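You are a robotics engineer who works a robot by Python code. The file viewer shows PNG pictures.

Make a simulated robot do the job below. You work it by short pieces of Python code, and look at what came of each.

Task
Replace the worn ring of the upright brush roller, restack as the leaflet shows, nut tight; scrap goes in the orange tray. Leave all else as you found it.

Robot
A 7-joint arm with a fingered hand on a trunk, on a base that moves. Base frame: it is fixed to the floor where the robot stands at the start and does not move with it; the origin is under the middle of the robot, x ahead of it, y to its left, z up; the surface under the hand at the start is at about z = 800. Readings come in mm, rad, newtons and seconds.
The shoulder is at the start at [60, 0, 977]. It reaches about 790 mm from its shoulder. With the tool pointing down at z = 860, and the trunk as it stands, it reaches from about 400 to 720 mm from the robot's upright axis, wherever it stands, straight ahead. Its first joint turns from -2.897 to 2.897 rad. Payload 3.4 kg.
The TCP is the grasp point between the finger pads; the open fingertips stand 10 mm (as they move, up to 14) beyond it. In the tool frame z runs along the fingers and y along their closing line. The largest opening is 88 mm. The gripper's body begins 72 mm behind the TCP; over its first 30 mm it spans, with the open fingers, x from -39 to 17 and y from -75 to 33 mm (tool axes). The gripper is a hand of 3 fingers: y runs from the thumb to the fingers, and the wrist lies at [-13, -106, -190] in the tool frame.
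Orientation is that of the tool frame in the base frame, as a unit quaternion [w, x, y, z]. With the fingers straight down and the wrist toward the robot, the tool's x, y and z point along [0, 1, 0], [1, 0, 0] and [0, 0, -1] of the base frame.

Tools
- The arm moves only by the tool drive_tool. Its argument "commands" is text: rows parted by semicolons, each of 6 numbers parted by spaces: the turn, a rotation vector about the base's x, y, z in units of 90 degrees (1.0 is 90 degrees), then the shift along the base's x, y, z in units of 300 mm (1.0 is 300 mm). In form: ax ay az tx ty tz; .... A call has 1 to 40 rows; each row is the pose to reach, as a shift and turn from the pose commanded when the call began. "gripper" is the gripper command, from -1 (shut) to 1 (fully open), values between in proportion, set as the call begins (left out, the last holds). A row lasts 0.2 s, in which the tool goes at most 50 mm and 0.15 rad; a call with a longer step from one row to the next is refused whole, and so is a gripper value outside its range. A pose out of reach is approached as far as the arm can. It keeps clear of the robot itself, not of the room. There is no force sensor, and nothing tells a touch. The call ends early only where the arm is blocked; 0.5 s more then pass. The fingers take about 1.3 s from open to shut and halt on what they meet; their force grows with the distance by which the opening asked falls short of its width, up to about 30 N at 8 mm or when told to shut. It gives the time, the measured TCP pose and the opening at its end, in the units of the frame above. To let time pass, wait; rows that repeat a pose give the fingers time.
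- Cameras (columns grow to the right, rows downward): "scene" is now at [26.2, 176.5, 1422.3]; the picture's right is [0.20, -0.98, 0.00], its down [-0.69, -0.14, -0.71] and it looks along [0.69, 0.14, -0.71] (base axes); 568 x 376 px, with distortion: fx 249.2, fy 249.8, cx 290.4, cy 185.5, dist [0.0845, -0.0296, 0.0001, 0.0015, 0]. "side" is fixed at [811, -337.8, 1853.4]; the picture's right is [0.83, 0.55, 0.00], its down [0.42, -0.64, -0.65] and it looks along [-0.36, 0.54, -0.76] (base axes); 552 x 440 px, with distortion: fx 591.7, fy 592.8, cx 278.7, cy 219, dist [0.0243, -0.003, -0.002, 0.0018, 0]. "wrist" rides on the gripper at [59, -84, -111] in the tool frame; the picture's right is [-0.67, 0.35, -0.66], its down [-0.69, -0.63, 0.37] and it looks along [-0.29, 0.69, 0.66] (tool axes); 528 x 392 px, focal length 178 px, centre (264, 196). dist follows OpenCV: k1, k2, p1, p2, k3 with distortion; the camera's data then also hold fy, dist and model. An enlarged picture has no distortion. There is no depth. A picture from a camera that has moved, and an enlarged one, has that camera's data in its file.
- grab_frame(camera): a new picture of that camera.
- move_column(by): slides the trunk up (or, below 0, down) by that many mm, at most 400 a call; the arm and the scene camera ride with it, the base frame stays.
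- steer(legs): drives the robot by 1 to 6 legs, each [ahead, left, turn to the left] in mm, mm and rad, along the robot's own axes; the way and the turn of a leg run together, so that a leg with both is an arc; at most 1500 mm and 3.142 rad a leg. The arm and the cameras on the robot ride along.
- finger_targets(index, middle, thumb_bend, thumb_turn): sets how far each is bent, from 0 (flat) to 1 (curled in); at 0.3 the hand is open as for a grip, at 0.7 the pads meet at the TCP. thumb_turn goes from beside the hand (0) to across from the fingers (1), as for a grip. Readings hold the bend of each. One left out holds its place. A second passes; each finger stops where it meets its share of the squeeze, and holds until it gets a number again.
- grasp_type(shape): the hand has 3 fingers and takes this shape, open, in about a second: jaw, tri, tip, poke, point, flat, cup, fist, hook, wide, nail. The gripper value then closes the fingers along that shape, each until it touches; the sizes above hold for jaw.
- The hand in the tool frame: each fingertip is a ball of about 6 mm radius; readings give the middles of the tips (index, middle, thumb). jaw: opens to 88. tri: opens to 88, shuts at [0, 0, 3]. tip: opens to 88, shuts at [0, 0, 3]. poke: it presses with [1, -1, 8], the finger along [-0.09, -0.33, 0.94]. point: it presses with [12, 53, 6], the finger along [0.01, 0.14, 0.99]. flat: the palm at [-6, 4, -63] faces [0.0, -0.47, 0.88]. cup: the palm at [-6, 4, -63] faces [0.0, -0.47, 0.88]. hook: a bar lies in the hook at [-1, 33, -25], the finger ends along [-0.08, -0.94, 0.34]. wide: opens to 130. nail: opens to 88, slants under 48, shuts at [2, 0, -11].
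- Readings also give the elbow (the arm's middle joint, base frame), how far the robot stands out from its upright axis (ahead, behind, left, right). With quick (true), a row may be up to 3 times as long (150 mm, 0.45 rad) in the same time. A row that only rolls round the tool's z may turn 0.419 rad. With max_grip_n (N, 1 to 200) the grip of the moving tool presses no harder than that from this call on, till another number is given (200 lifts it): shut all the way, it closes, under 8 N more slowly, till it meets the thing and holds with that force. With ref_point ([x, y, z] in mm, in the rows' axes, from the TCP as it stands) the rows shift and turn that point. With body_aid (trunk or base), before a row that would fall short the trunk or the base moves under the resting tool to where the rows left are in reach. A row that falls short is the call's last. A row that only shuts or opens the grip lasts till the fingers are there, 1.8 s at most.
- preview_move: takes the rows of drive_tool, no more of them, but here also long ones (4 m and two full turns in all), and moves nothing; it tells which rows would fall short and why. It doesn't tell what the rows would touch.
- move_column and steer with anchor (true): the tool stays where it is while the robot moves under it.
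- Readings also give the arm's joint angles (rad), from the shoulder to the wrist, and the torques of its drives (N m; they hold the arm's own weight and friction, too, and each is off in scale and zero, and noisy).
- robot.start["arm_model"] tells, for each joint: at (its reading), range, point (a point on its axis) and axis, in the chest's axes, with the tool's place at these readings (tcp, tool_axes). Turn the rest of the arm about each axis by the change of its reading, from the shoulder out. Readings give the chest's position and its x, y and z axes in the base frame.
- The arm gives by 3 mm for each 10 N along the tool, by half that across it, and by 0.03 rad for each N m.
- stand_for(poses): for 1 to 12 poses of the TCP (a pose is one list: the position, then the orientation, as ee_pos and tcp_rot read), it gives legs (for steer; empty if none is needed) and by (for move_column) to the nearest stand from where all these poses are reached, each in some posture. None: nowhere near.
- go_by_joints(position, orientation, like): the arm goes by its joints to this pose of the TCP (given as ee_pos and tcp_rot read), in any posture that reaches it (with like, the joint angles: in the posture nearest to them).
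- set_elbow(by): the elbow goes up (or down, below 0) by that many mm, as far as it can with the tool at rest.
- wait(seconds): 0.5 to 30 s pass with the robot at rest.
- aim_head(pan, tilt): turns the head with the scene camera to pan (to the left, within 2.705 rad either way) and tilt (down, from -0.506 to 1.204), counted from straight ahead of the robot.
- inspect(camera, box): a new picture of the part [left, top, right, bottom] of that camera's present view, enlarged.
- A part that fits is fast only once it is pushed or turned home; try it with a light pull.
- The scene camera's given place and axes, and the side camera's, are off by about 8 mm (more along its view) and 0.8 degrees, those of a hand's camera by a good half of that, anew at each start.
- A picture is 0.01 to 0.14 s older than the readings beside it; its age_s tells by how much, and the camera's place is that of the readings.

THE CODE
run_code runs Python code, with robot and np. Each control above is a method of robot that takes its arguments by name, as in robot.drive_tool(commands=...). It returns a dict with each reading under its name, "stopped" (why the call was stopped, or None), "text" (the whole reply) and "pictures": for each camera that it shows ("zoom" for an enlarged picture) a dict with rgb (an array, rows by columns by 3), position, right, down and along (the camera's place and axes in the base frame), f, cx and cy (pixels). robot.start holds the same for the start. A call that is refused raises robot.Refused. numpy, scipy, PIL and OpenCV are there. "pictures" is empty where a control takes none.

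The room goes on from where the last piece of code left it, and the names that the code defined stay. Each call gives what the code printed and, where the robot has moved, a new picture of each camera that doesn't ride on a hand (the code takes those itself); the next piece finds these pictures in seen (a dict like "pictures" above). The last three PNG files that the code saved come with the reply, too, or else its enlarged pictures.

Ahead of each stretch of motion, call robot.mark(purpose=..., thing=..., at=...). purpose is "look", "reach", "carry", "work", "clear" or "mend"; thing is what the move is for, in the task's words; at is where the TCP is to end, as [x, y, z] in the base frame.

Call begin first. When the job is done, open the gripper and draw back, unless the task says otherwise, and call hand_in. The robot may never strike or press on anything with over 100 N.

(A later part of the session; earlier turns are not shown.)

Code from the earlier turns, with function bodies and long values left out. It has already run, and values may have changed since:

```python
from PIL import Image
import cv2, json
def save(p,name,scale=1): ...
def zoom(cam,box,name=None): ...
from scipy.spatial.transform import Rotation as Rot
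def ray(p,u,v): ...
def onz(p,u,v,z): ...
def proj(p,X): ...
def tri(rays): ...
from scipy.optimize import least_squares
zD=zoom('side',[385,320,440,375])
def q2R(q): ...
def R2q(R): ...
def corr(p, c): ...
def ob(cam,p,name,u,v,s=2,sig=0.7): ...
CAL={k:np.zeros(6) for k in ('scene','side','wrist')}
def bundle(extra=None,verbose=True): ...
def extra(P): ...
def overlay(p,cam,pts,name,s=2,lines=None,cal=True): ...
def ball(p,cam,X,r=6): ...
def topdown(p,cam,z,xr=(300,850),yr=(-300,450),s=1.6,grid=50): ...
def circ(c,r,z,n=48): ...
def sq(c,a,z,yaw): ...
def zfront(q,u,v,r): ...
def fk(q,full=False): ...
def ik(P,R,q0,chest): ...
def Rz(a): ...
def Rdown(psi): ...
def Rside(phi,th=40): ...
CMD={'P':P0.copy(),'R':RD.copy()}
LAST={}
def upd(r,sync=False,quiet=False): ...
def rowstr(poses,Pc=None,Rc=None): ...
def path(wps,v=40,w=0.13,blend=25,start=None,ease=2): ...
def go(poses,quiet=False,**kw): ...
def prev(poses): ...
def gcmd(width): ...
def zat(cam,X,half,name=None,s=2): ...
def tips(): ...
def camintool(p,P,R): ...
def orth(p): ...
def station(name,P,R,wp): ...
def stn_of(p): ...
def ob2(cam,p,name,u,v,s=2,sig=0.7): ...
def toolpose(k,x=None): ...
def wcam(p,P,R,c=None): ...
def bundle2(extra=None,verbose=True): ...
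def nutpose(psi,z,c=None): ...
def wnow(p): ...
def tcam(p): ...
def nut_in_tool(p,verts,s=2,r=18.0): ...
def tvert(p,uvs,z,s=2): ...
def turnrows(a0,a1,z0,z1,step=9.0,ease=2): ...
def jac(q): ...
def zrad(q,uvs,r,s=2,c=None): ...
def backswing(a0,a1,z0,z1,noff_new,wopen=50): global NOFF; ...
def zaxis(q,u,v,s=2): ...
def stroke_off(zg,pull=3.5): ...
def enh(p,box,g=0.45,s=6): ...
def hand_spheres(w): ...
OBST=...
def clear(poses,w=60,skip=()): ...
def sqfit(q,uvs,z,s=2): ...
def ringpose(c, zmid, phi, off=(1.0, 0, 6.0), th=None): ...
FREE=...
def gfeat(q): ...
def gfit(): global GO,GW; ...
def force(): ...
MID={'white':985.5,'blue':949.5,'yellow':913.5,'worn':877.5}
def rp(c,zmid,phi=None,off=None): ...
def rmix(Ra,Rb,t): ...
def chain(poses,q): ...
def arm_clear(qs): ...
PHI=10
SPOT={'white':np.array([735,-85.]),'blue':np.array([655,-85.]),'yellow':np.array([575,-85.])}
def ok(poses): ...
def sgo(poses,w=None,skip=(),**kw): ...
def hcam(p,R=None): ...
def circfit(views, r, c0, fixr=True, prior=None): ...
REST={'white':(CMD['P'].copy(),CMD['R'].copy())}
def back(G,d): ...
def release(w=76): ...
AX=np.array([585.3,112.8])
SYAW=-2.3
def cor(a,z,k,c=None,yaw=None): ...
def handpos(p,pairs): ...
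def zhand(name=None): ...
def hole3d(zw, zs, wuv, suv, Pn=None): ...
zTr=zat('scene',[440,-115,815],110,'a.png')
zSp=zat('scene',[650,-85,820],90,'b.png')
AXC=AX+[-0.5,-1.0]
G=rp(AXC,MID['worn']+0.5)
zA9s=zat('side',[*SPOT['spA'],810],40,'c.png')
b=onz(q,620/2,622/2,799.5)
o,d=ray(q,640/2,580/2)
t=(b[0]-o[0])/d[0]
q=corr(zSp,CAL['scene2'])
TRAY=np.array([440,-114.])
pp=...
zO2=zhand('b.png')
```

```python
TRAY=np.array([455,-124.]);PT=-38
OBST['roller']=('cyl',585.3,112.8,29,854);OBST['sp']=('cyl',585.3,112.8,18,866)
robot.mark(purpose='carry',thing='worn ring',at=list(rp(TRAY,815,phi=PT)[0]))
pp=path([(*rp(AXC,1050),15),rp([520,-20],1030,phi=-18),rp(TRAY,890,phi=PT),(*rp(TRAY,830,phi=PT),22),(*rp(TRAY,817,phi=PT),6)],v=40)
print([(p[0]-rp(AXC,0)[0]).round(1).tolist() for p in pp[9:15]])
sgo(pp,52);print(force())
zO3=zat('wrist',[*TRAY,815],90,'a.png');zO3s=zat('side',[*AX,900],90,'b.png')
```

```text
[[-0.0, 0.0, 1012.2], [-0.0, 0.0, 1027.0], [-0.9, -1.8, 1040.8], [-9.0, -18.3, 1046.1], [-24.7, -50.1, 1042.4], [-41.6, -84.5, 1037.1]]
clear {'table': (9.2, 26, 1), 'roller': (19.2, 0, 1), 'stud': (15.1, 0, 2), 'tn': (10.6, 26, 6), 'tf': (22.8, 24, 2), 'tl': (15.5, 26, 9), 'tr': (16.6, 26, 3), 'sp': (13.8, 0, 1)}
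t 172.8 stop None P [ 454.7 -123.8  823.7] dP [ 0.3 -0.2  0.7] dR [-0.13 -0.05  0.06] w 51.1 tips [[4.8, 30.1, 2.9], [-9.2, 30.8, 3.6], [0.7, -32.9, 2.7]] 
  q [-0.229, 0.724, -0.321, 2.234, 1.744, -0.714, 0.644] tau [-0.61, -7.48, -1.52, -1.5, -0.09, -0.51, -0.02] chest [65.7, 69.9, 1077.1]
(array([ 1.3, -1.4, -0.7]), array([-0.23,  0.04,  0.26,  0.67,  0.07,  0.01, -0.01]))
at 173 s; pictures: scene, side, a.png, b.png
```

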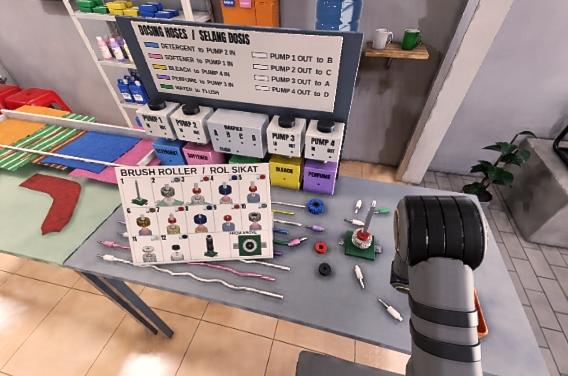

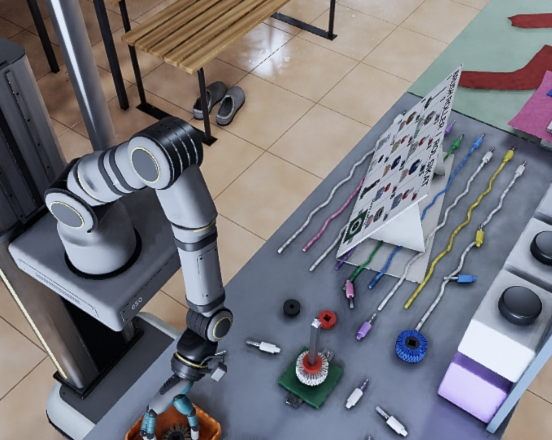

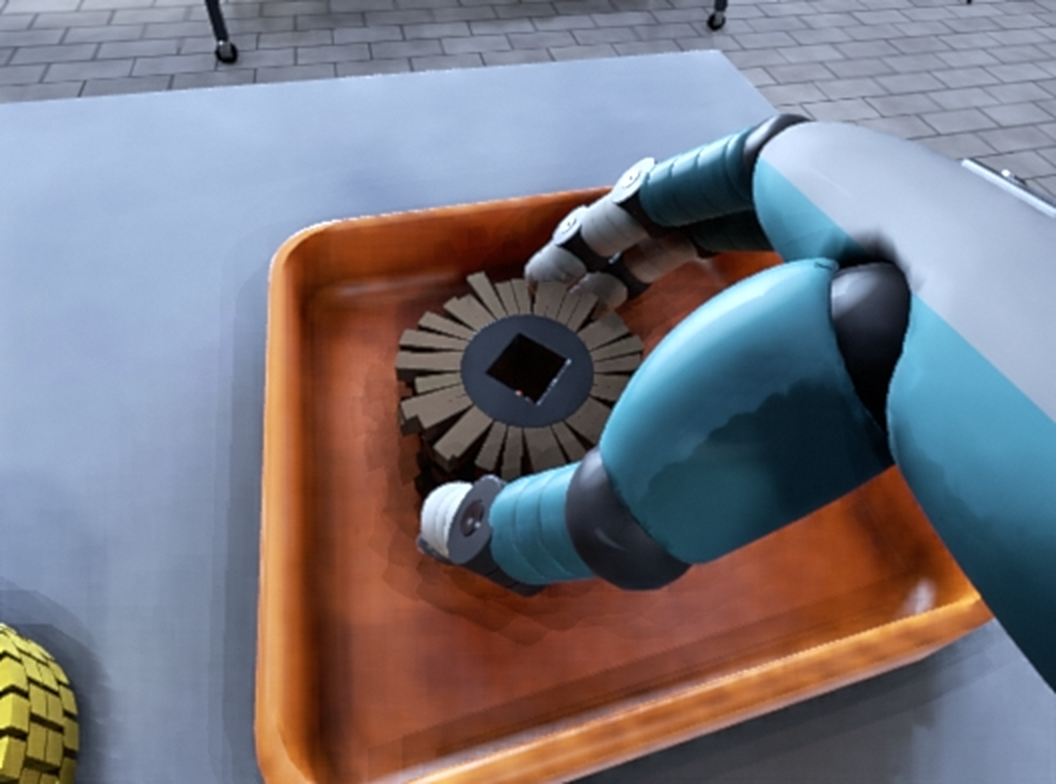

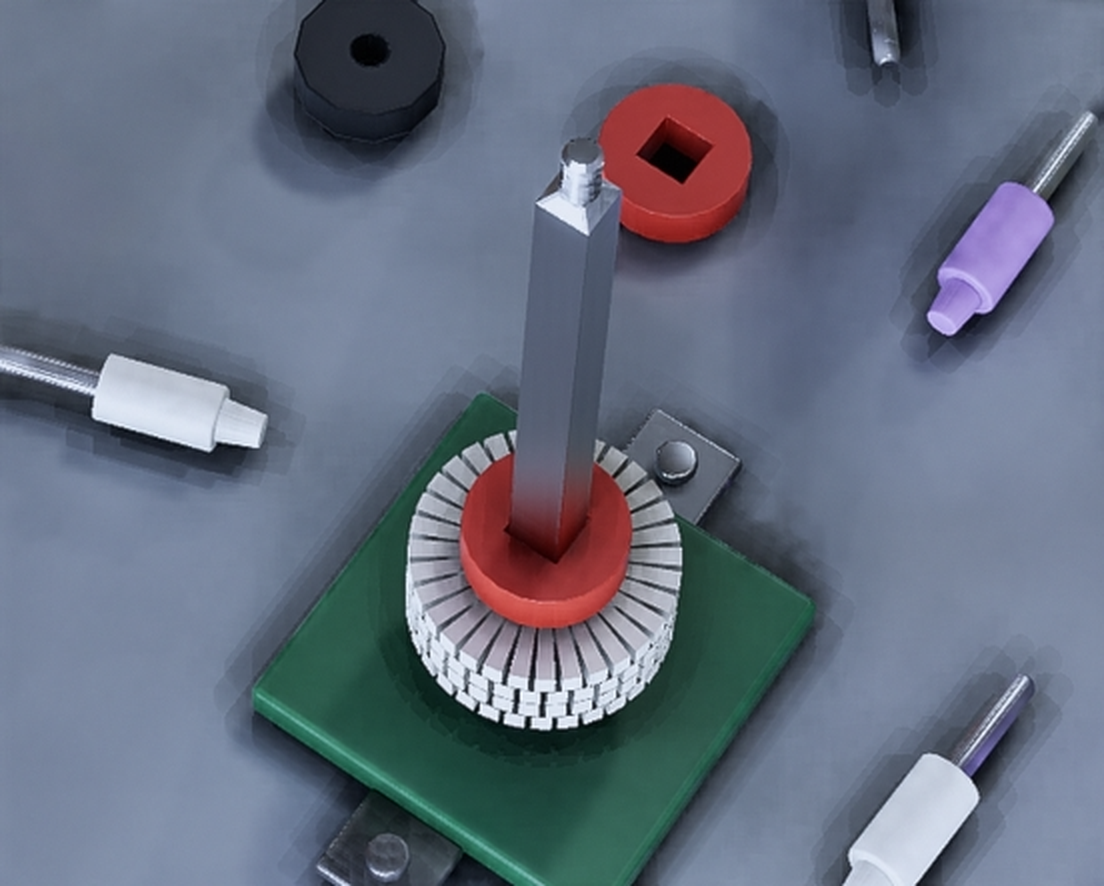

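```python
go(path([rp(TRAY,814.6,phi=PT)],ease=1));print(force())
robot.mark(purpose='clear',thing='worn ring',at=list(CMD['P']+[0,0,70]))
release(66)
zO4=zat('wrist',[*TRAY,815],90,'a.png')
qD=corr(zD,CAL['side']);c,o=sqfit(qD,((508,298),(616,335),(589,429),(480,390)),823.5);print(c,o)
SPR=c[:2];SPY=np.mean([a for _,a in o]);PS=PHI+SPY-SYAW;print(SPY,PS)
OBST['leaflet']=('box',470,720,415,900,1065)
for i,t in enumerate(np.linspace(0,1,7)):
    X=np.array([486,381,804])*(1-t)+np.array([634,417,1063])*t;OBST['le%d'%i]=('cyl',X[0],X[1],8,X[2]+15)
OBST['hose']=('box',706,718,309,500,808.5)
G=rp(SPR,811.8,phi=PS)
pp=path([(CMD['P']+[0,0,70],CMD['R'],22),rp([540,0],1030,phi=-10),rp([600,130],1055,phi=12),rp([680,245],960,phi=PS),(G[0]+[-12,-5,70],G[1])],v=44)
pp2=path([(*rp(SPR,832,phi=PS),22),(*G,8)],start=pp[-1])
clear(pp+pp2,72);print(len(pp),ok(pp+pp2))
qs_=chain(pp+pp2,LAST['joint angles']);arm_clear([q for q,e in qs_]);print(qs_[-1][0].round(2))
```

```text
t 173.4 stop None P [ 454.8 -124.1  822.1] dP [ 0.4 -0.5  1.5] dR [-0.23 -0.01  0.02] w 49.6 tips [[4.8, 30.1, 2.9], [-9.2, 30.8, 3.6], [0.4, -32.3, 1.5]] 
  q [-0.232, 0.73, -0.319, 2.232, 1.744, -0.716, 0.651] tau [-0.87, -6.19, -0.99, -1.19, -0.09, 0.04, -0.06] chest [65.5, 70.0, 1077.2]
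(array([ 0.8, -1.1,  2.9]), array([-0.49,  1.35,  0.79,  0.96,  0.07,  0.56, -0.05]))
[715.03 272.2  823.5 ] [(13.21, 11.2), (13.49, 11.2), (13.29, 10.4), (13.32, 10.8)]
10.899999999999999 23.2
clear {'table': (4.0, 25, 1), 'stud': (24.3, 12, 1), 'leaflet': (45.7, 25, 15), 'pump': (31.8, 25, 0), 'yellow': (57.9, 0, 2), 'tn': (9.9, 0, 6), 'tf': (16.7, 0, 2), 'tl': (9.0, 0, 9), 'tr': (9.8, 0, 0), 'le2': (33.3, 25, 15), 'le3': (22.4, 25, 15), 'le4': (33.8, 23, 15), 'le5': (50.2, 23, 15), 'le6': (49.6, 25, 12), 'hose': (3.4, 25, 2)}
19 True
arm {'roller': 135, 'stud': 117, 'leaflet': 43, 'pump': 168, 'plate': 143, 'nut': 120, 'white': 286, 'blue': 218, 'yellow': 161, 'spA': 102, 'tn': 112, 'tf': 132, 'tl': 109, 'tr': 201, 'sp': 138, 'le0': 104, 'le1': 63, 'le2': 30, 'le3': 19, 'le4': 31, 'le5': 47, 'le6': 66, 'hose': 158}
[-0.57  1.15 -0.08  1.22  1.81 -0.7  -0.12]
at 175 s; pictures: scene, side, a.png
```

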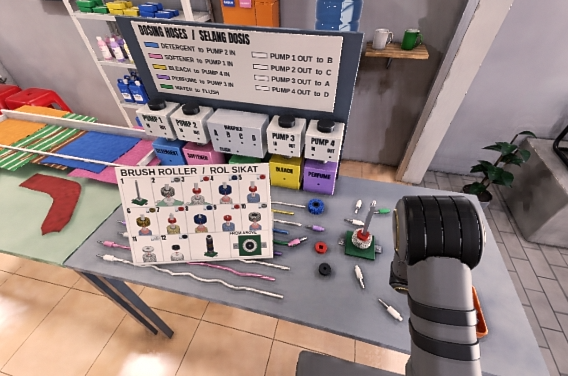

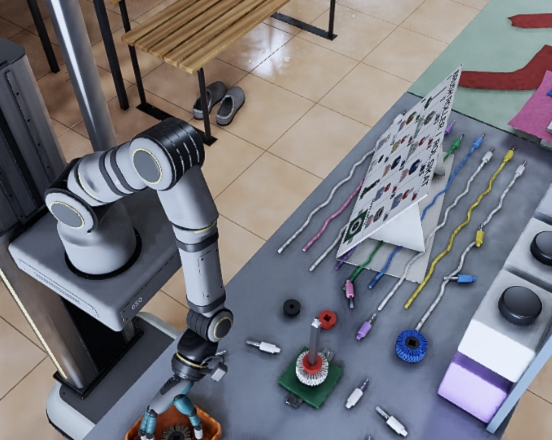

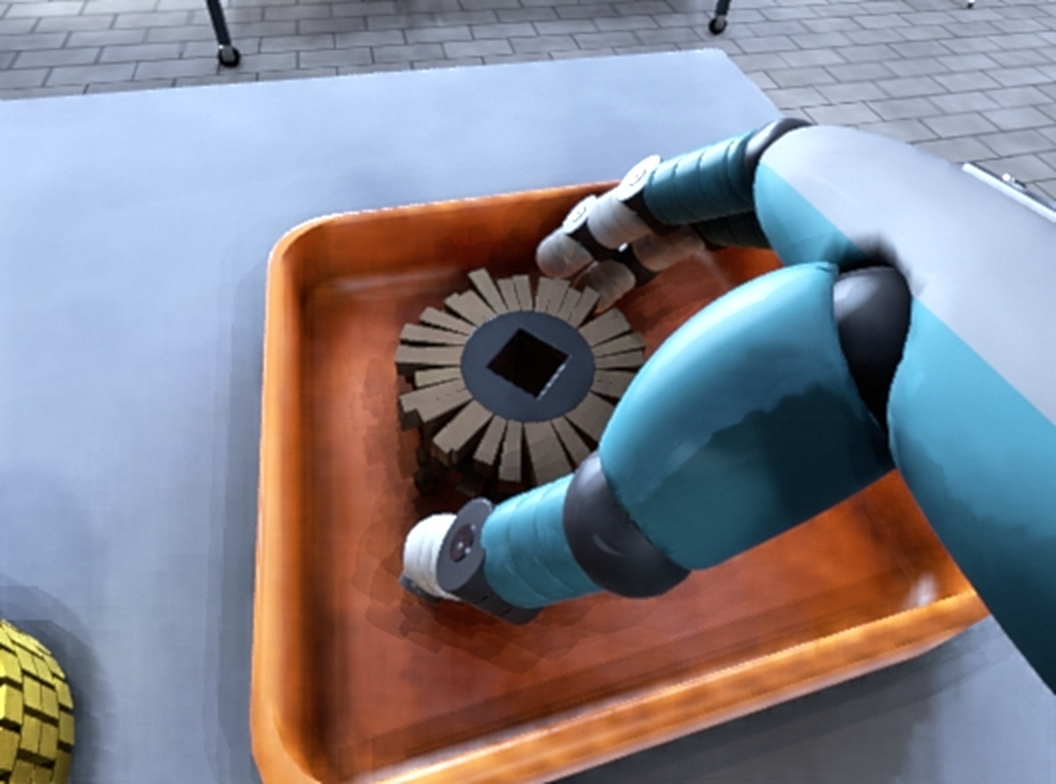

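```python
PS=35
G=rp(SPR,811.8,phi=PS)
pp=path([(CMD['P']+[0,0,70],CMD['R'],22),rp([540,0],1030,phi=-10),rp([605,135],1058,phi=16),rp([685,245],960,phi=PS),(G[0]+[-8,-5,50],G[1])],v=44)
pp2=path([(*rp(SPR,828,phi=PS),18),(*G,8)],start=pp[-1])
clear(pp+pp2,72);assert ok(pp+pp2)
qs_=chain(pp+pp2,LAST['joint angles']);arm_clear([q for q,e in qs_]);print(qs_[-1][0].round(2))
robot.mark(purpose='reach',thing='new blue ring',at=list(G[0]))
go(pp,gripper=gcmd(73))
FREE.append((LAST['joint angles'],LAST['joint torques']))
zP1=zat('wrist',[*SPR,823],55,'a.png');zP1s=zat('side',[*SPR,835],65,'b.png')
```

```text
clear {'table': (4.0, 25, 1), 'stud': (25.6, 10, 2), 'pump': (24.7, 23, 0), 'plate': (59.4, 25, 22), 'yellow': (57.9, 0, 2), 'tn': (9.8, 0, 6), 'tf': (16.7, 0, 2), 'tl': (8.9, 0, 9), 'tr': (9.8, 0, 0), 'le3': (57.2, 25, 15), 'hose': (9.6, 25, 2)}
arm {'roller': 122, 'stud': 105, 'leaflet': 77, 'pump': 174, 'plate': 123, 'nut': 103, 'white': 285, 'blue': 218, 'yellow': 161, 'spA': 91, 'tn': 112, 'tf': 132, 'tl': 109, 'tr': 201, 'sp': 125, 'le0': 118, 'le1': 83, 'le2': 59, 'le3': 54, 'le4': 65, 'le5': 80, 'le6': 97, 'hose': 164}
[-0.56  1.08 -0.13  1.37  1.54 -0.49  0.02]
t 179.2 stop None P [706.4 269.3 868. ] dP [-0.1  2.5  0.2] dR [-0.14 -0.26 -0.04] w 73.1 tips [[4.4, 42.1, 2.2], [-9.6, 42.4, 4.0], [0.5, -43.2, 2.2]] 
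  q [-0.555, 0.913, -0.113, 1.489, 1.595, -0.497, -0.072] tau [-0.47, -10.77, -1.39, -4.29, -0.35, -0.22, -0.01] chest [65.1, 71.0, 1077.4]
at 179 s; pictures: scene, side, a.png, b.png
```

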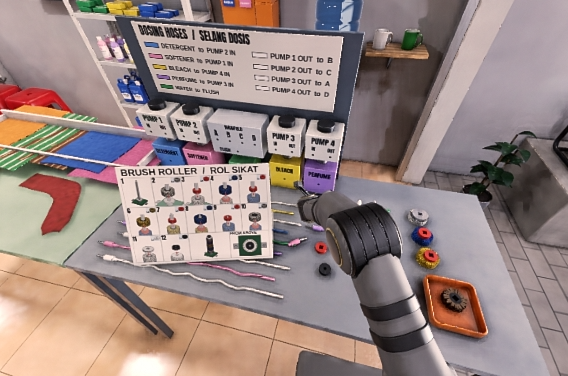

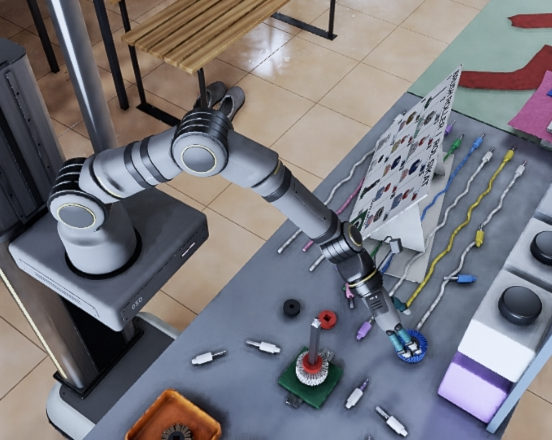

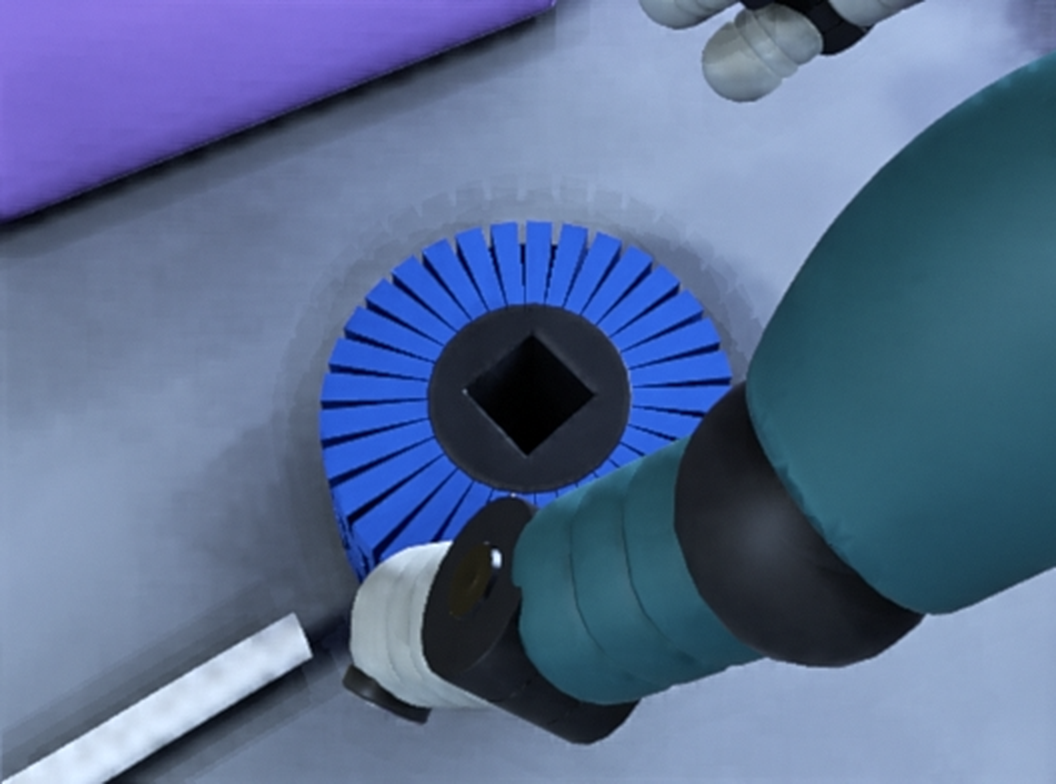

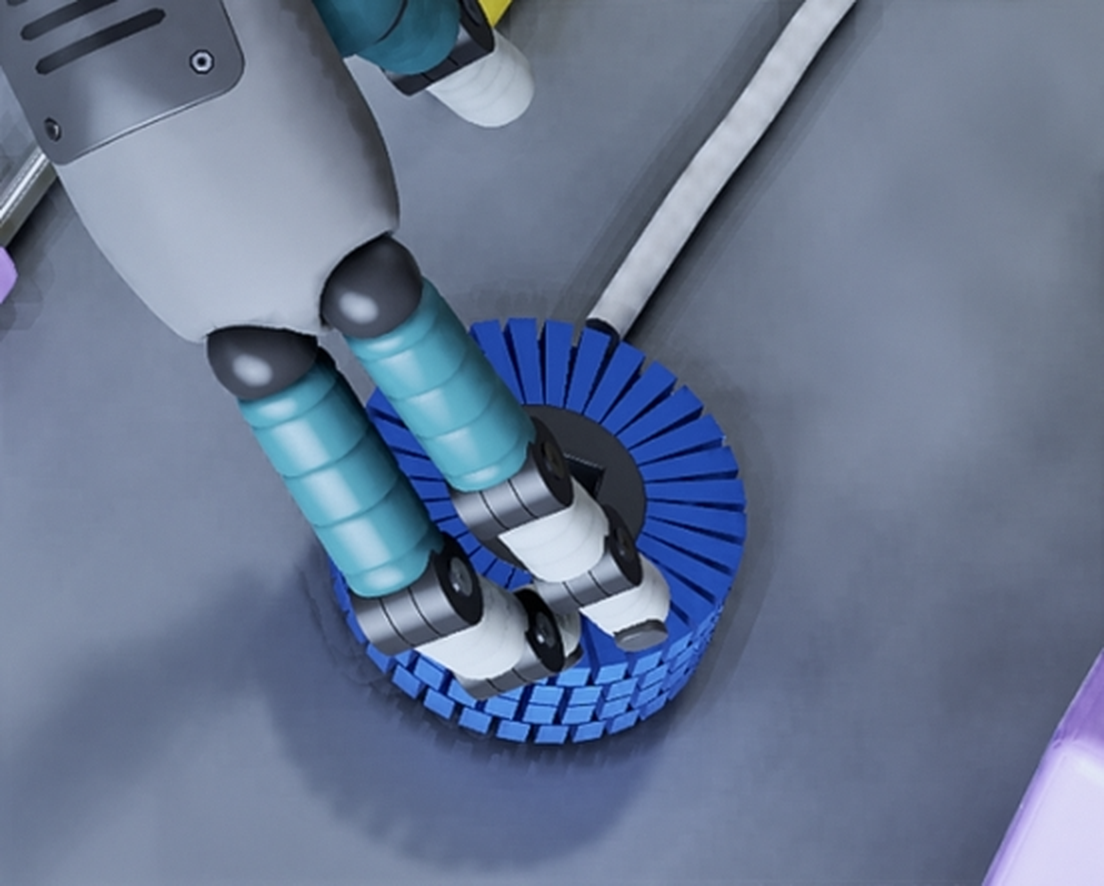

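```python
c,o=sqfit(hcam(zP1),[(462,393),(527,459),(598,394),(532,330)],823.5-868.3);print(c,o,'ring in command frame',(c+CMD['P']).round(2))
OFF=(0.7,1.1,6.0)
cc=(c+CMD['P'])[:2];assert np.linalg.norm(cc-SPR)<3
G=rp(cc,811.5,phi=PS)
sgo(path([(*rp(cc,830,phi=PS),18),(*G,8)]),72)
zP2=zhand('a.png');FREE.append((LAST['joint angles'],LAST['joint torques']))
```

```text
[  9.67   3.31 -44.8 ] [(13.43, 11.8), (13.71, 11.5), (13.91, 11.0), (13.92, 13.4)] ring in command frame [716.13 270.11 823.  ]
clear {'table': (3.7, 6, 1), 'pump': (23.0, 4, 0), 'plate': (58.7, 6, 22), 'hose': (8.7, 6, 2)}
t 181.0 stop None P [716.6 268.3 818.4] dP [ 0.4 -0.5  0.9] dR [-0.   -0.21 -0.11] w 73.1 tips [[4.4, 42.1, 2.2], [-9.6, 42.4, 4.0], [0.5, -43.2, 2.2]] 
  q [-0.552, 1.082, -0.127, 1.368, 1.527, -0.485, 0.028] tau [-0.29, -11.33, -1.38, -4.19, -0.35, -0.29, -0.02] chest [65.2, 71.0, 1077.4]
at 181 s; pictures: scene, side, a.png
```

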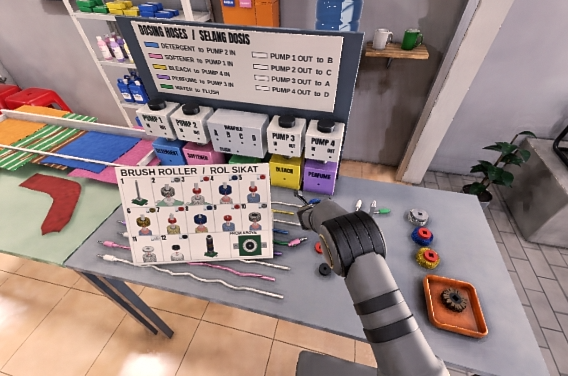

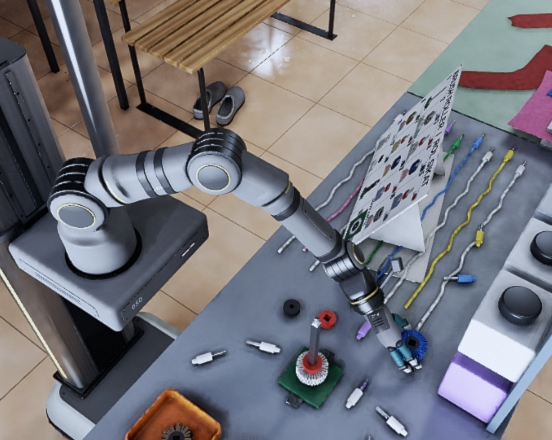

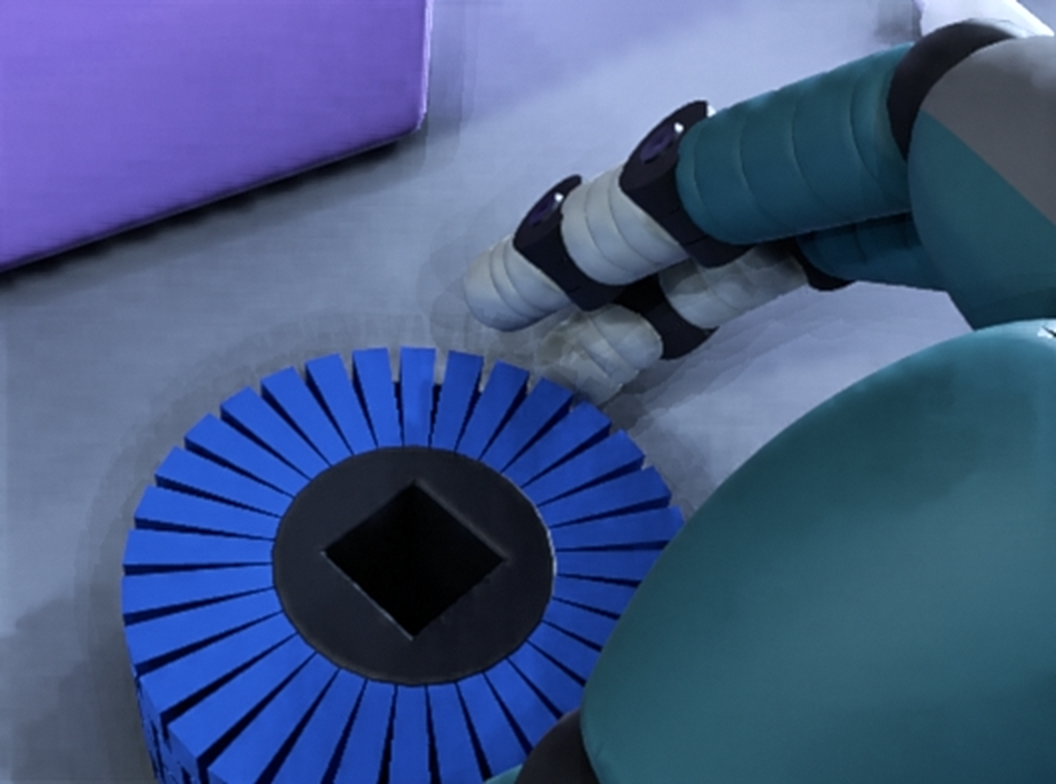

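```python
def relf(c,phi): return (Rz(-phi)@c).round(2)
c,o=sqfit(hcam(zP2),[(320,552),(412,642),(509,561),(415,478)],5.3);print(relf(c,PS),o)
print('worn was',relf(onz(hcam(zO2,Rside(10)),437/2,549/2,5.3),10))
d=relf(c,PS)[:2]-[0.7,1.1];print(d)
assert np.linalg.norm(d)<3
if np.linalg.norm(d)>0.6: go([(CMD['P']+Rz(PS)@[d[0],d[1],0],CMD['R'])],quiet=True)
go([(CMD['P'],CMD['R'])],gripper=-1,max_grip_n=14);print(force())
zP3=zhand('a.png');zP3s=zat('side',[*SPR,823],50,'b.png')
```

```text
[1.07 2.54 5.3 ] [(13.84, 9.5), (13.81, 10.4), (14.14, 9.7), (13.78, 11.6)]
worn was [-0.77  0.78  5.3 ]
[0.37 1.44]
t 183.1 stop None P [715.8 269.9 817. ] dP [ 0.1 -0.3 -0.5] dR [-0.   -0.21 -0.11] w 52.4 tips [[4.9, 32.3, 3.6], [-9.3, 32.6, 2.2], [0.0, -32.2, 2.7]] 
  q [-0.553, 1.082, -0.124, 1.365, 1.534, -0.489, 0.021] tau [-0.24, -11.86, -1.36, -4.05, -0.23, -0.36, -0.02] chest [65.2, 71.0, 1077.4]
(array([ 0.9,  0.4, -0.6]), array([ 0.14, -0.24, -0.02,  0.17,  0.02, -0.04, -0.01]))
at 183 s; pictures: scene, side, a.png, b.png
```

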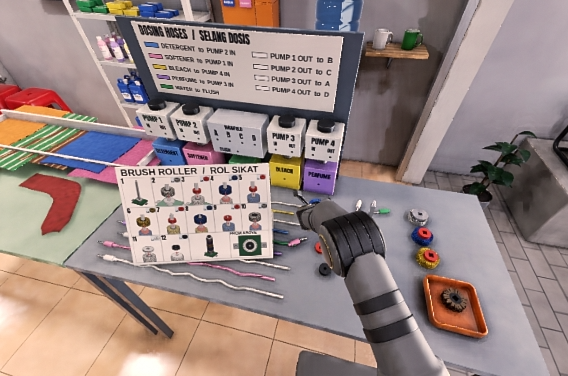

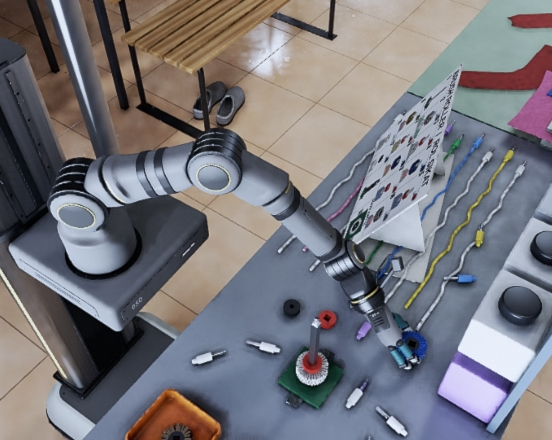

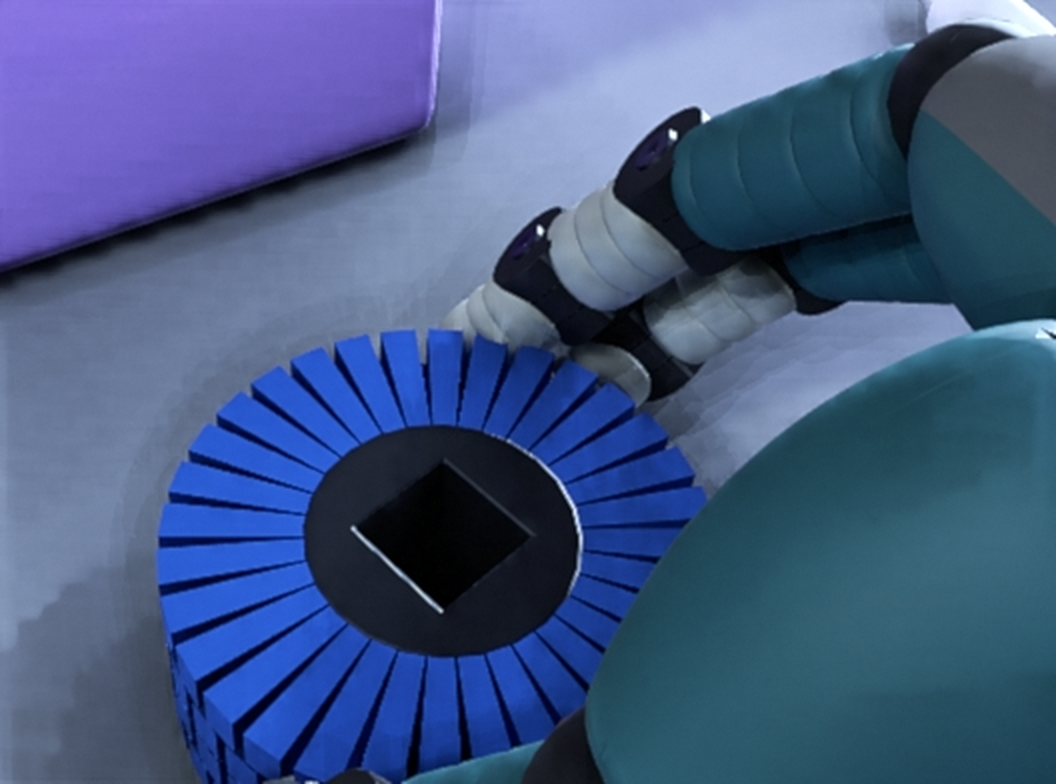

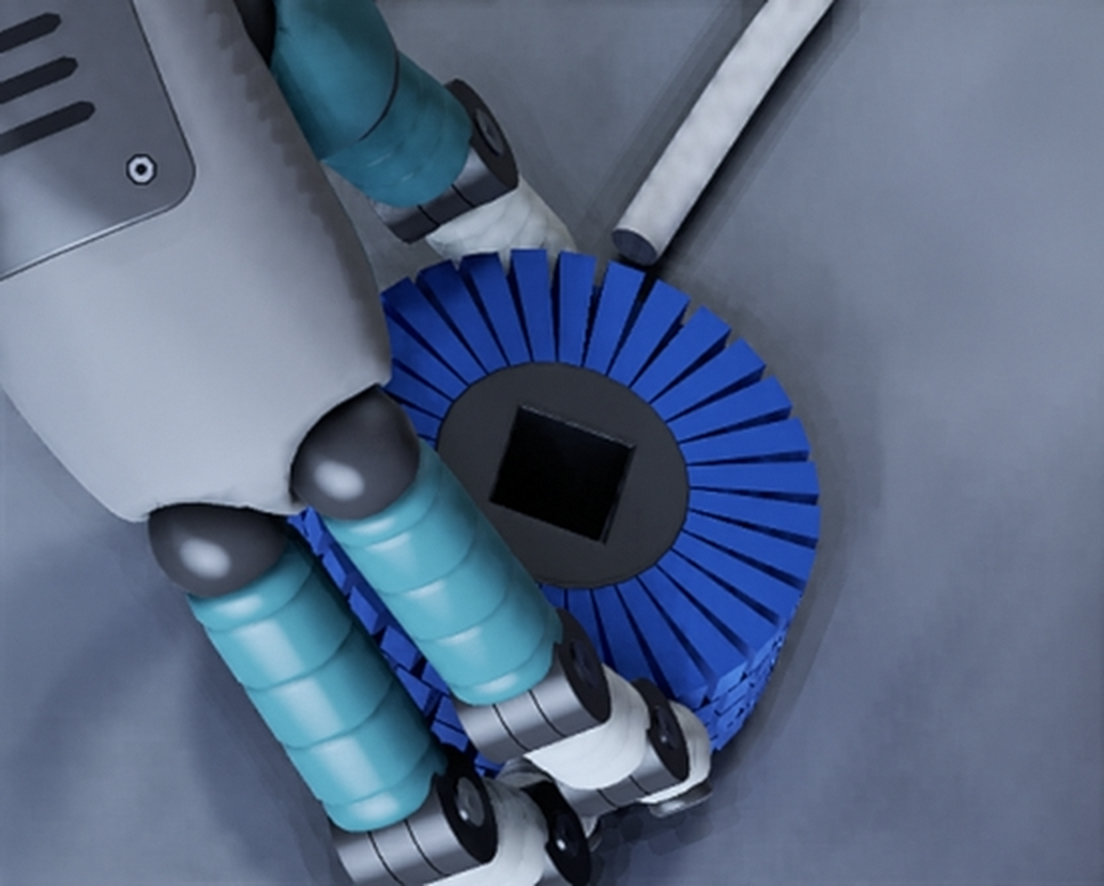

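```python
c,o=sqfit(hcam(zP3),[(349,528),(441,615),(537,536),(445,458)],5.8);print(relf(c,PS),o)
PH2=PS-(10.9-SYAW);OFFN=(*relf(c,PS)[:2],6.0)
robot.mark(purpose='carry',thing='new blue ring',at=list(rp(AX,877.5,phi=PH2,off=OFFN)[0]))
pp=path([(CMD['P']+[0,0,40],CMD['R'],20),rp([650,200],1040,phi=PH2+4,off=OFFN),rp(AX,1050,phi=PH2,off=OFFN),(*rp(AX,1037,phi=PH2,off=OFFN),10)],v=40)
sgo(pp,52)
zP4=zhand('a.png');zP4s=zat('side',[*AX,1030],50,'b.png')
```

```text
[-0.74 -1.06  5.8 ] [(13.78, 9.6), (14.0, 10.0), (13.71, 10.1), (13.89, 9.8)]
clear {'table': (8.5, 0, 1), 'stud': (21.5, 13, 1), 'pump': (29.3, 1, 0), 'le3': (59.0, 0, 15), 'hose': (11.7, 0, 2)}
t 186.3 stop None P [ 585.   114.2 1043. ] dP [-0.6  0.1 -0. ] dR [-0.1   0.08  0.01] w 51.1 tips [[4.9, 32.3, 3.6], [-9.3, 32.6, 2.2], [-0.9, -31.4, 2.8]] 
  q [-0.386, 0.03, -0.08, 2.171, 1.868, -0.627, -0.428] tau [-0.32, -5.03, -0.42, -4.98, -0.47, -0.05, -0.01] chest [64.8, 70.6, 1077.6]
at 186 s; pictures: scene, side, a.png, b.png
```

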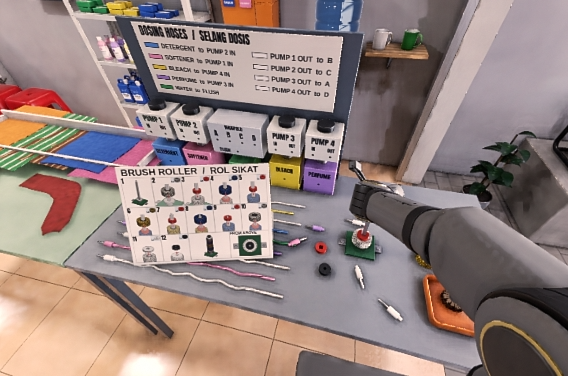

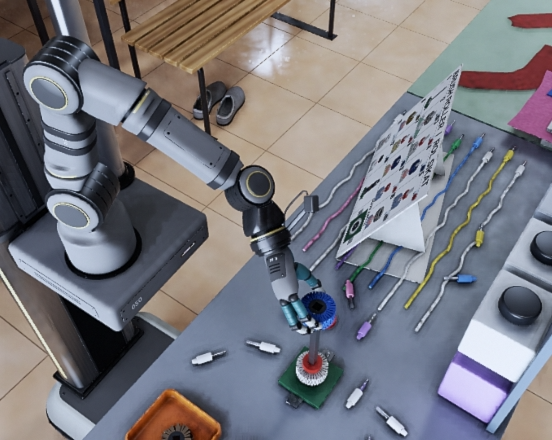

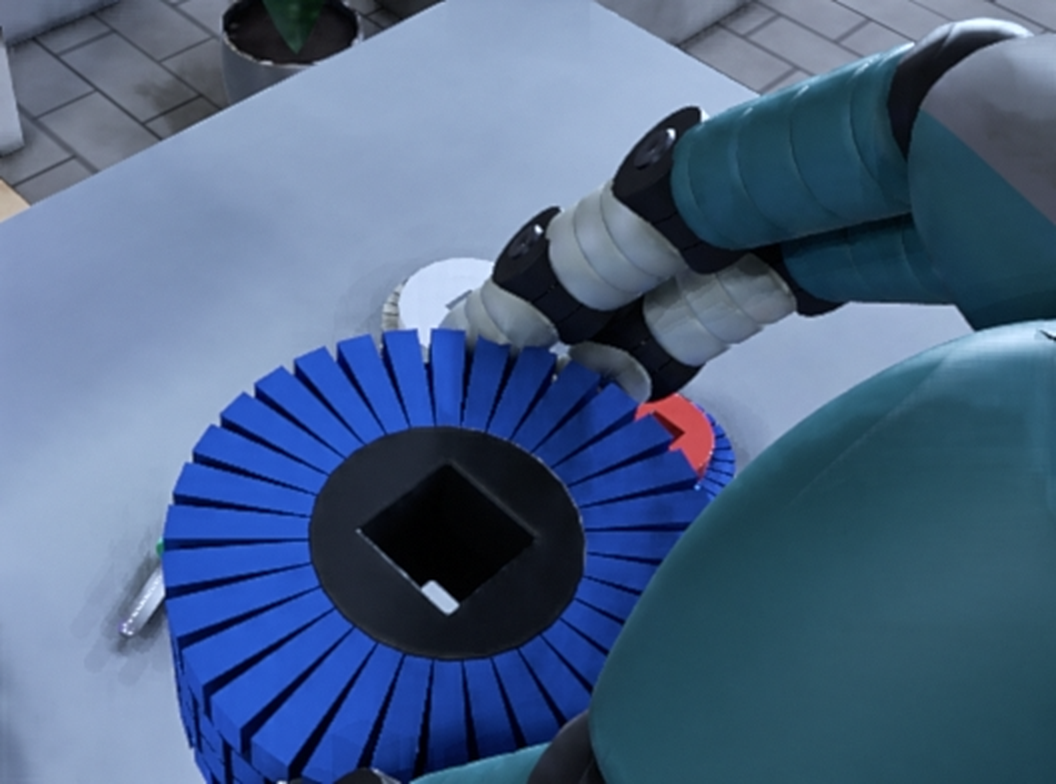

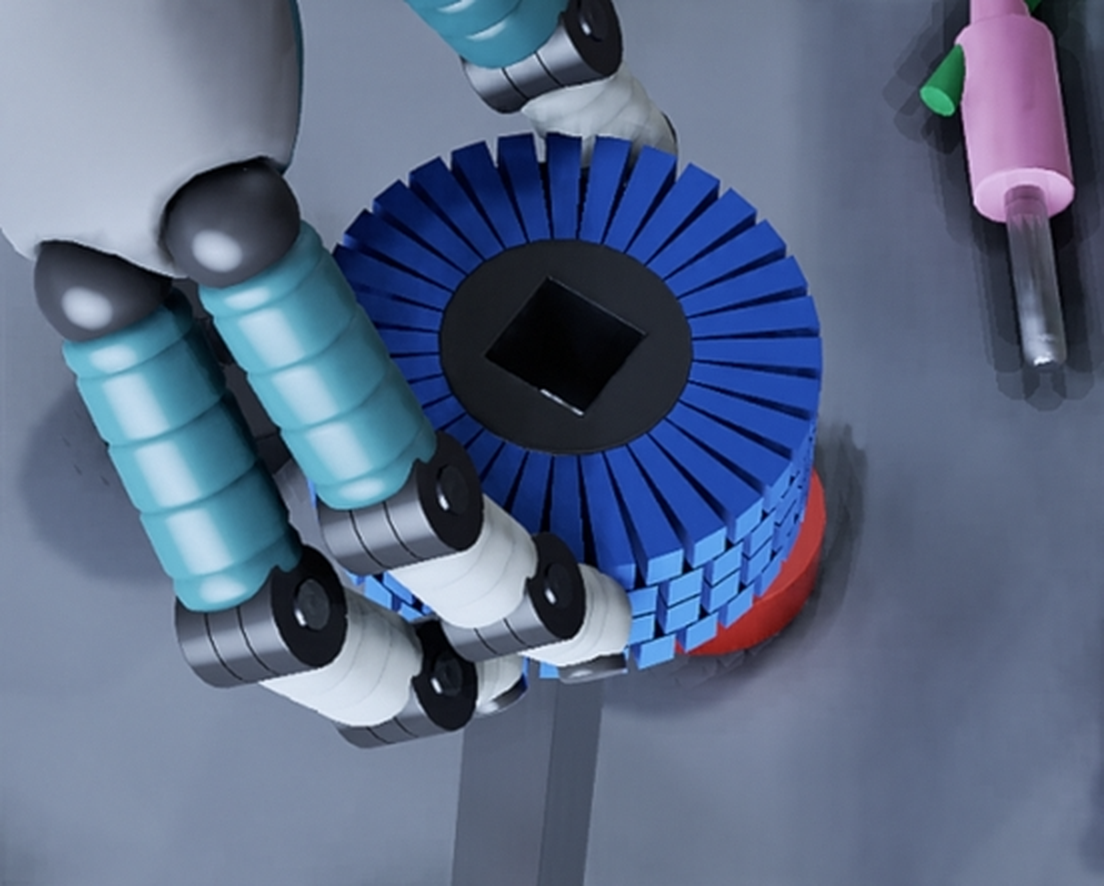

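```python
from scipy.ndimage import map_coordinates, gaussian_filter
def frame(x): return Rot.from_rotvec([x[3],x[4],0]).as_matrix()
def edgefit(views,r,c0,tilt0=(0,0),show=None,iters=(2.0,1.0,0.6),freeR=True):
    x=np.array([*c0,*np.radians(tilt0),r],float)
    ims=[gaussian_filter(np.asarray(p['rgb']).astype(float),(0.7,0.7,0)) for q,p in views]
    for span in iters:
        pts=[]
        for (q,p),im in zip(views,ims):
            L=[]
            for a in np.linspace(0,2*np.pi,120,endpoint=False):
                rs=x[5]+np.linspace(-span,span,41);X=x[:3]+np.outer(rs,frame(x)@[np.cos(a),np.sin(a),0]);uv=proj(q,X)
                if uv.min()<2 or uv[:,0].max()>im.shape[1]-2 or uv[:,1].max()>im.shape[0]-2: continue
                v=np.stack([map_coordinates(im[...,k],[uv[:,1]-.5,uv[:,0]-.5],order=1) for k in range(3)],1)
                g=np.linalg.norm(v[2:]-v[:-2],axis=1)/(2*span/20);i=g.argmax()
                if g[i]>12 and 0<i<len(g)-1: L.append(uv[i+1])
            pts.append(np.array(L))
        R_=[np.array([ray(q,u,v)[1] for u,v in L]) for (q,p),L in zip(views,pts)]
        def res(x):
            n=frame(x)[:,2];out=[]
            for (q,p),D in zip(views,R_):
                o=np.array(q['position']);X=o+D*(((x[:3]-o)@n)/(D@n))[:,None];out.append(np.linalg.norm(X-x[:3],axis=1)-x[5])
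            out.append([(x[5]-r)*(0.02 if freeR else 10)])
            if len(views)==1: out.append([(x[2]-c0[2])*3])
            return np.concatenate(out)
        s=least_squares(res,x,x_scale=[1,1,1,.02,.02,1],loss='cauchy',f_scale=0.1);x=s.x
    n=frame(x)[:,2]
    print('centre',x[:3].round(2),'lean (deg toward +x,+y)',np.degrees(n[:2]).round(1),'r',x[5].round(2),'inl',(np.abs(s.fun)<0.2).sum(),len(s.fun))
    if show:
        ims2=[]
        for (q,p),L in zip(views,pts):
            im=cv2.resize(np.ascontiguousarray(p['rgb']).astype(np.uint8),None,fx=2,fy=2,interpolation=cv2.INTER_CUBIC)
            a=np.linspace(0,2*np.pi,90);uv=proj(q,x[:3]+x[5]*(np.stack([np.cos(a),np.sin(a),0*a],1)@frame(x).T))*2
            cv2.polylines(im,[np.round((uv-.5)*16).astype(np.int32)],True,(0,255,0),1,cv2.LINE_AA,4)
            for u,v in L: cv2.circle(im,(int(u*2),int(v*2)),1,(255,0,255),-1)
            c=uv.mean(0).astype(int);im=np.pad(im,((300,300),(300,300),(0,0)));ims2.append(im[c[1]+20:c[1]+580,c[0]+20:c[0]+580])
        Image.fromarray(np.hstack(ims2)).save(show)
    return x
def onplane(q,uvs,x):
    n=frame(x)[:,2];H=[]
    for u,v in uvs:
        o,d=ray(q,u/2,v/2);H.append(o+d*((x[:3]-o)@n)/(d@n))
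    H=np.array(H);ang=[(np.degrees(np.arctan2(*(H[(i+1)%4]-H[i])[1::-1]))+45)%90-45 for i in range(4)]
    return H.mean(0).round(2),np.round(ang,1),round(float(np.mean(ang)),1)
Pn=np.array(LAST['ee_pos'])*0.5+0.5*(CMD['P']+[0.3,0.6,0]);Rn=q2R(LAST['tcp_rot'])
qw=wcam(zP4,Pn,Rn);qs=corr(zP4s,CAL['side'])
X,e=tri([ray(qw,447/2,541/2),ray(qs,566/2,346/2)]);print(X,e,X-Pn)
xr=edgefit([(qw,zP4),(qs,zP4s)],14.3,X,show='a.png')
edgefit([(qw,zP4)],14.3,X);edgefit([(qs,zP4s)],14.3,X)
print(onplane(qw,[(356,530),(449,618),(540,539),(452,461)],xr),onplane(qs,[(650,333),(550,277),(483,357),(582,416)],xr))
```

```text
[ 584.08966792  114.05666468 1049.31381793] [0.14639075772792753, 0.14639075772797794] [-1.35704688 -0.37283891  6.31381793]
centre [ 584.25  113.79 1049.82] lean (deg toward +x,+y) [-0.9 -0.2] r 14.28 inl 222 241
centre [ 584.39  113.48 1049.31] lean (deg toward +x,+y) [-1.7 -0.1] r 14.29 inl 120 122
centre [ 584.16  114.12 1049.31] lean (deg toward +x,+y) [-0.5  0.4] r 14.34 inl 114 122
(array([ 584.07,  113.54, 1049.81]), array([-3. , -1.7, -3.7, -3.7]), -3.0) (array([ 584.34,  113.92, 1049.82]), array([-1.2, -3.8, -2.6, -3.7]), -2.8)
at 186 s; pictures: a.png
```

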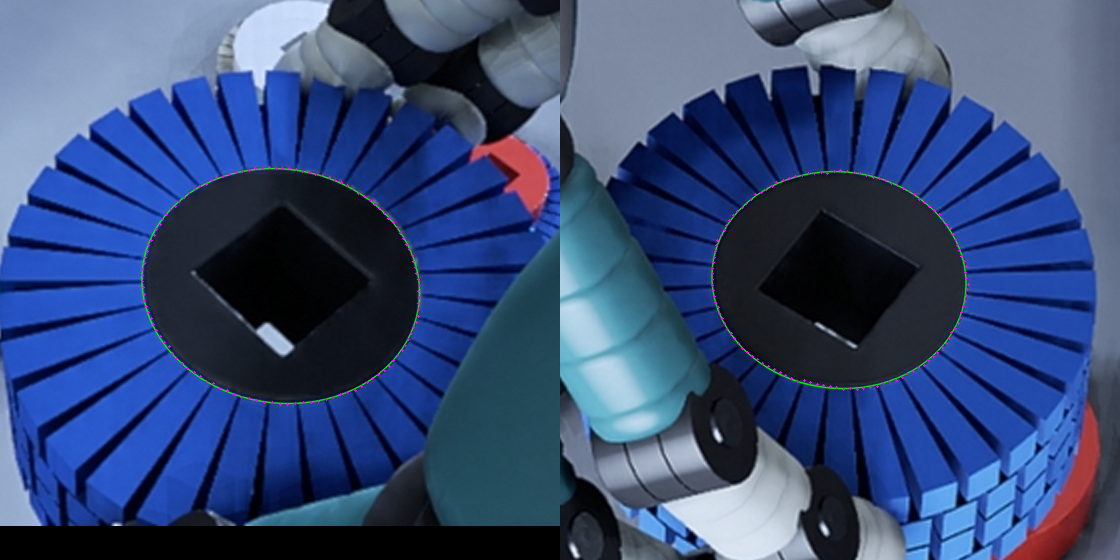

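```python
def shift(d,dyaw=0,about=None):
    P,R=CMD['P'],CMD['R'];R2=Rz(dyaw)@R
    return (P+np.array(d,float),R2)
B=shift([0.8,-1.0,0],0.6)
def atz(B,z): return (np.array([B[0][0],B[0][1],z]),B[1])
sgo(path([(*atz(B,1036),6),(*atz(B,1009),5)]));print(force())
zP5=zhand('a.png');zP5s=zat('side',[*AX,1005],50,'b.png')
```

```text
t 188.5 stop None P [ 585.9  113.8 1009.2] dP [-0.5  0.7  0.2] dR [-0.25  0.01 -0.15] w 51.2 tips [[4.9, 32.3, 3.6], [-9.3, 32.6, 2.2], [-0.9, -31.4, 2.8]] 
  q [-0.384, 0.105, -0.087, 2.211, 1.7, -0.585, -0.234] tau [-0.25, -5.39, -0.49, -4.25, -0.43, -0.15, -0.01] chest [64.7, 70.6, 1077.6]
(array([-0.2,  0. ,  0.3]), array([ 0.13,  0.01,  0.03,  0.32, -0.1 ,  0.05, -0.  ]))
at 188 s; pictures: scene, side, a.png, b.png
```

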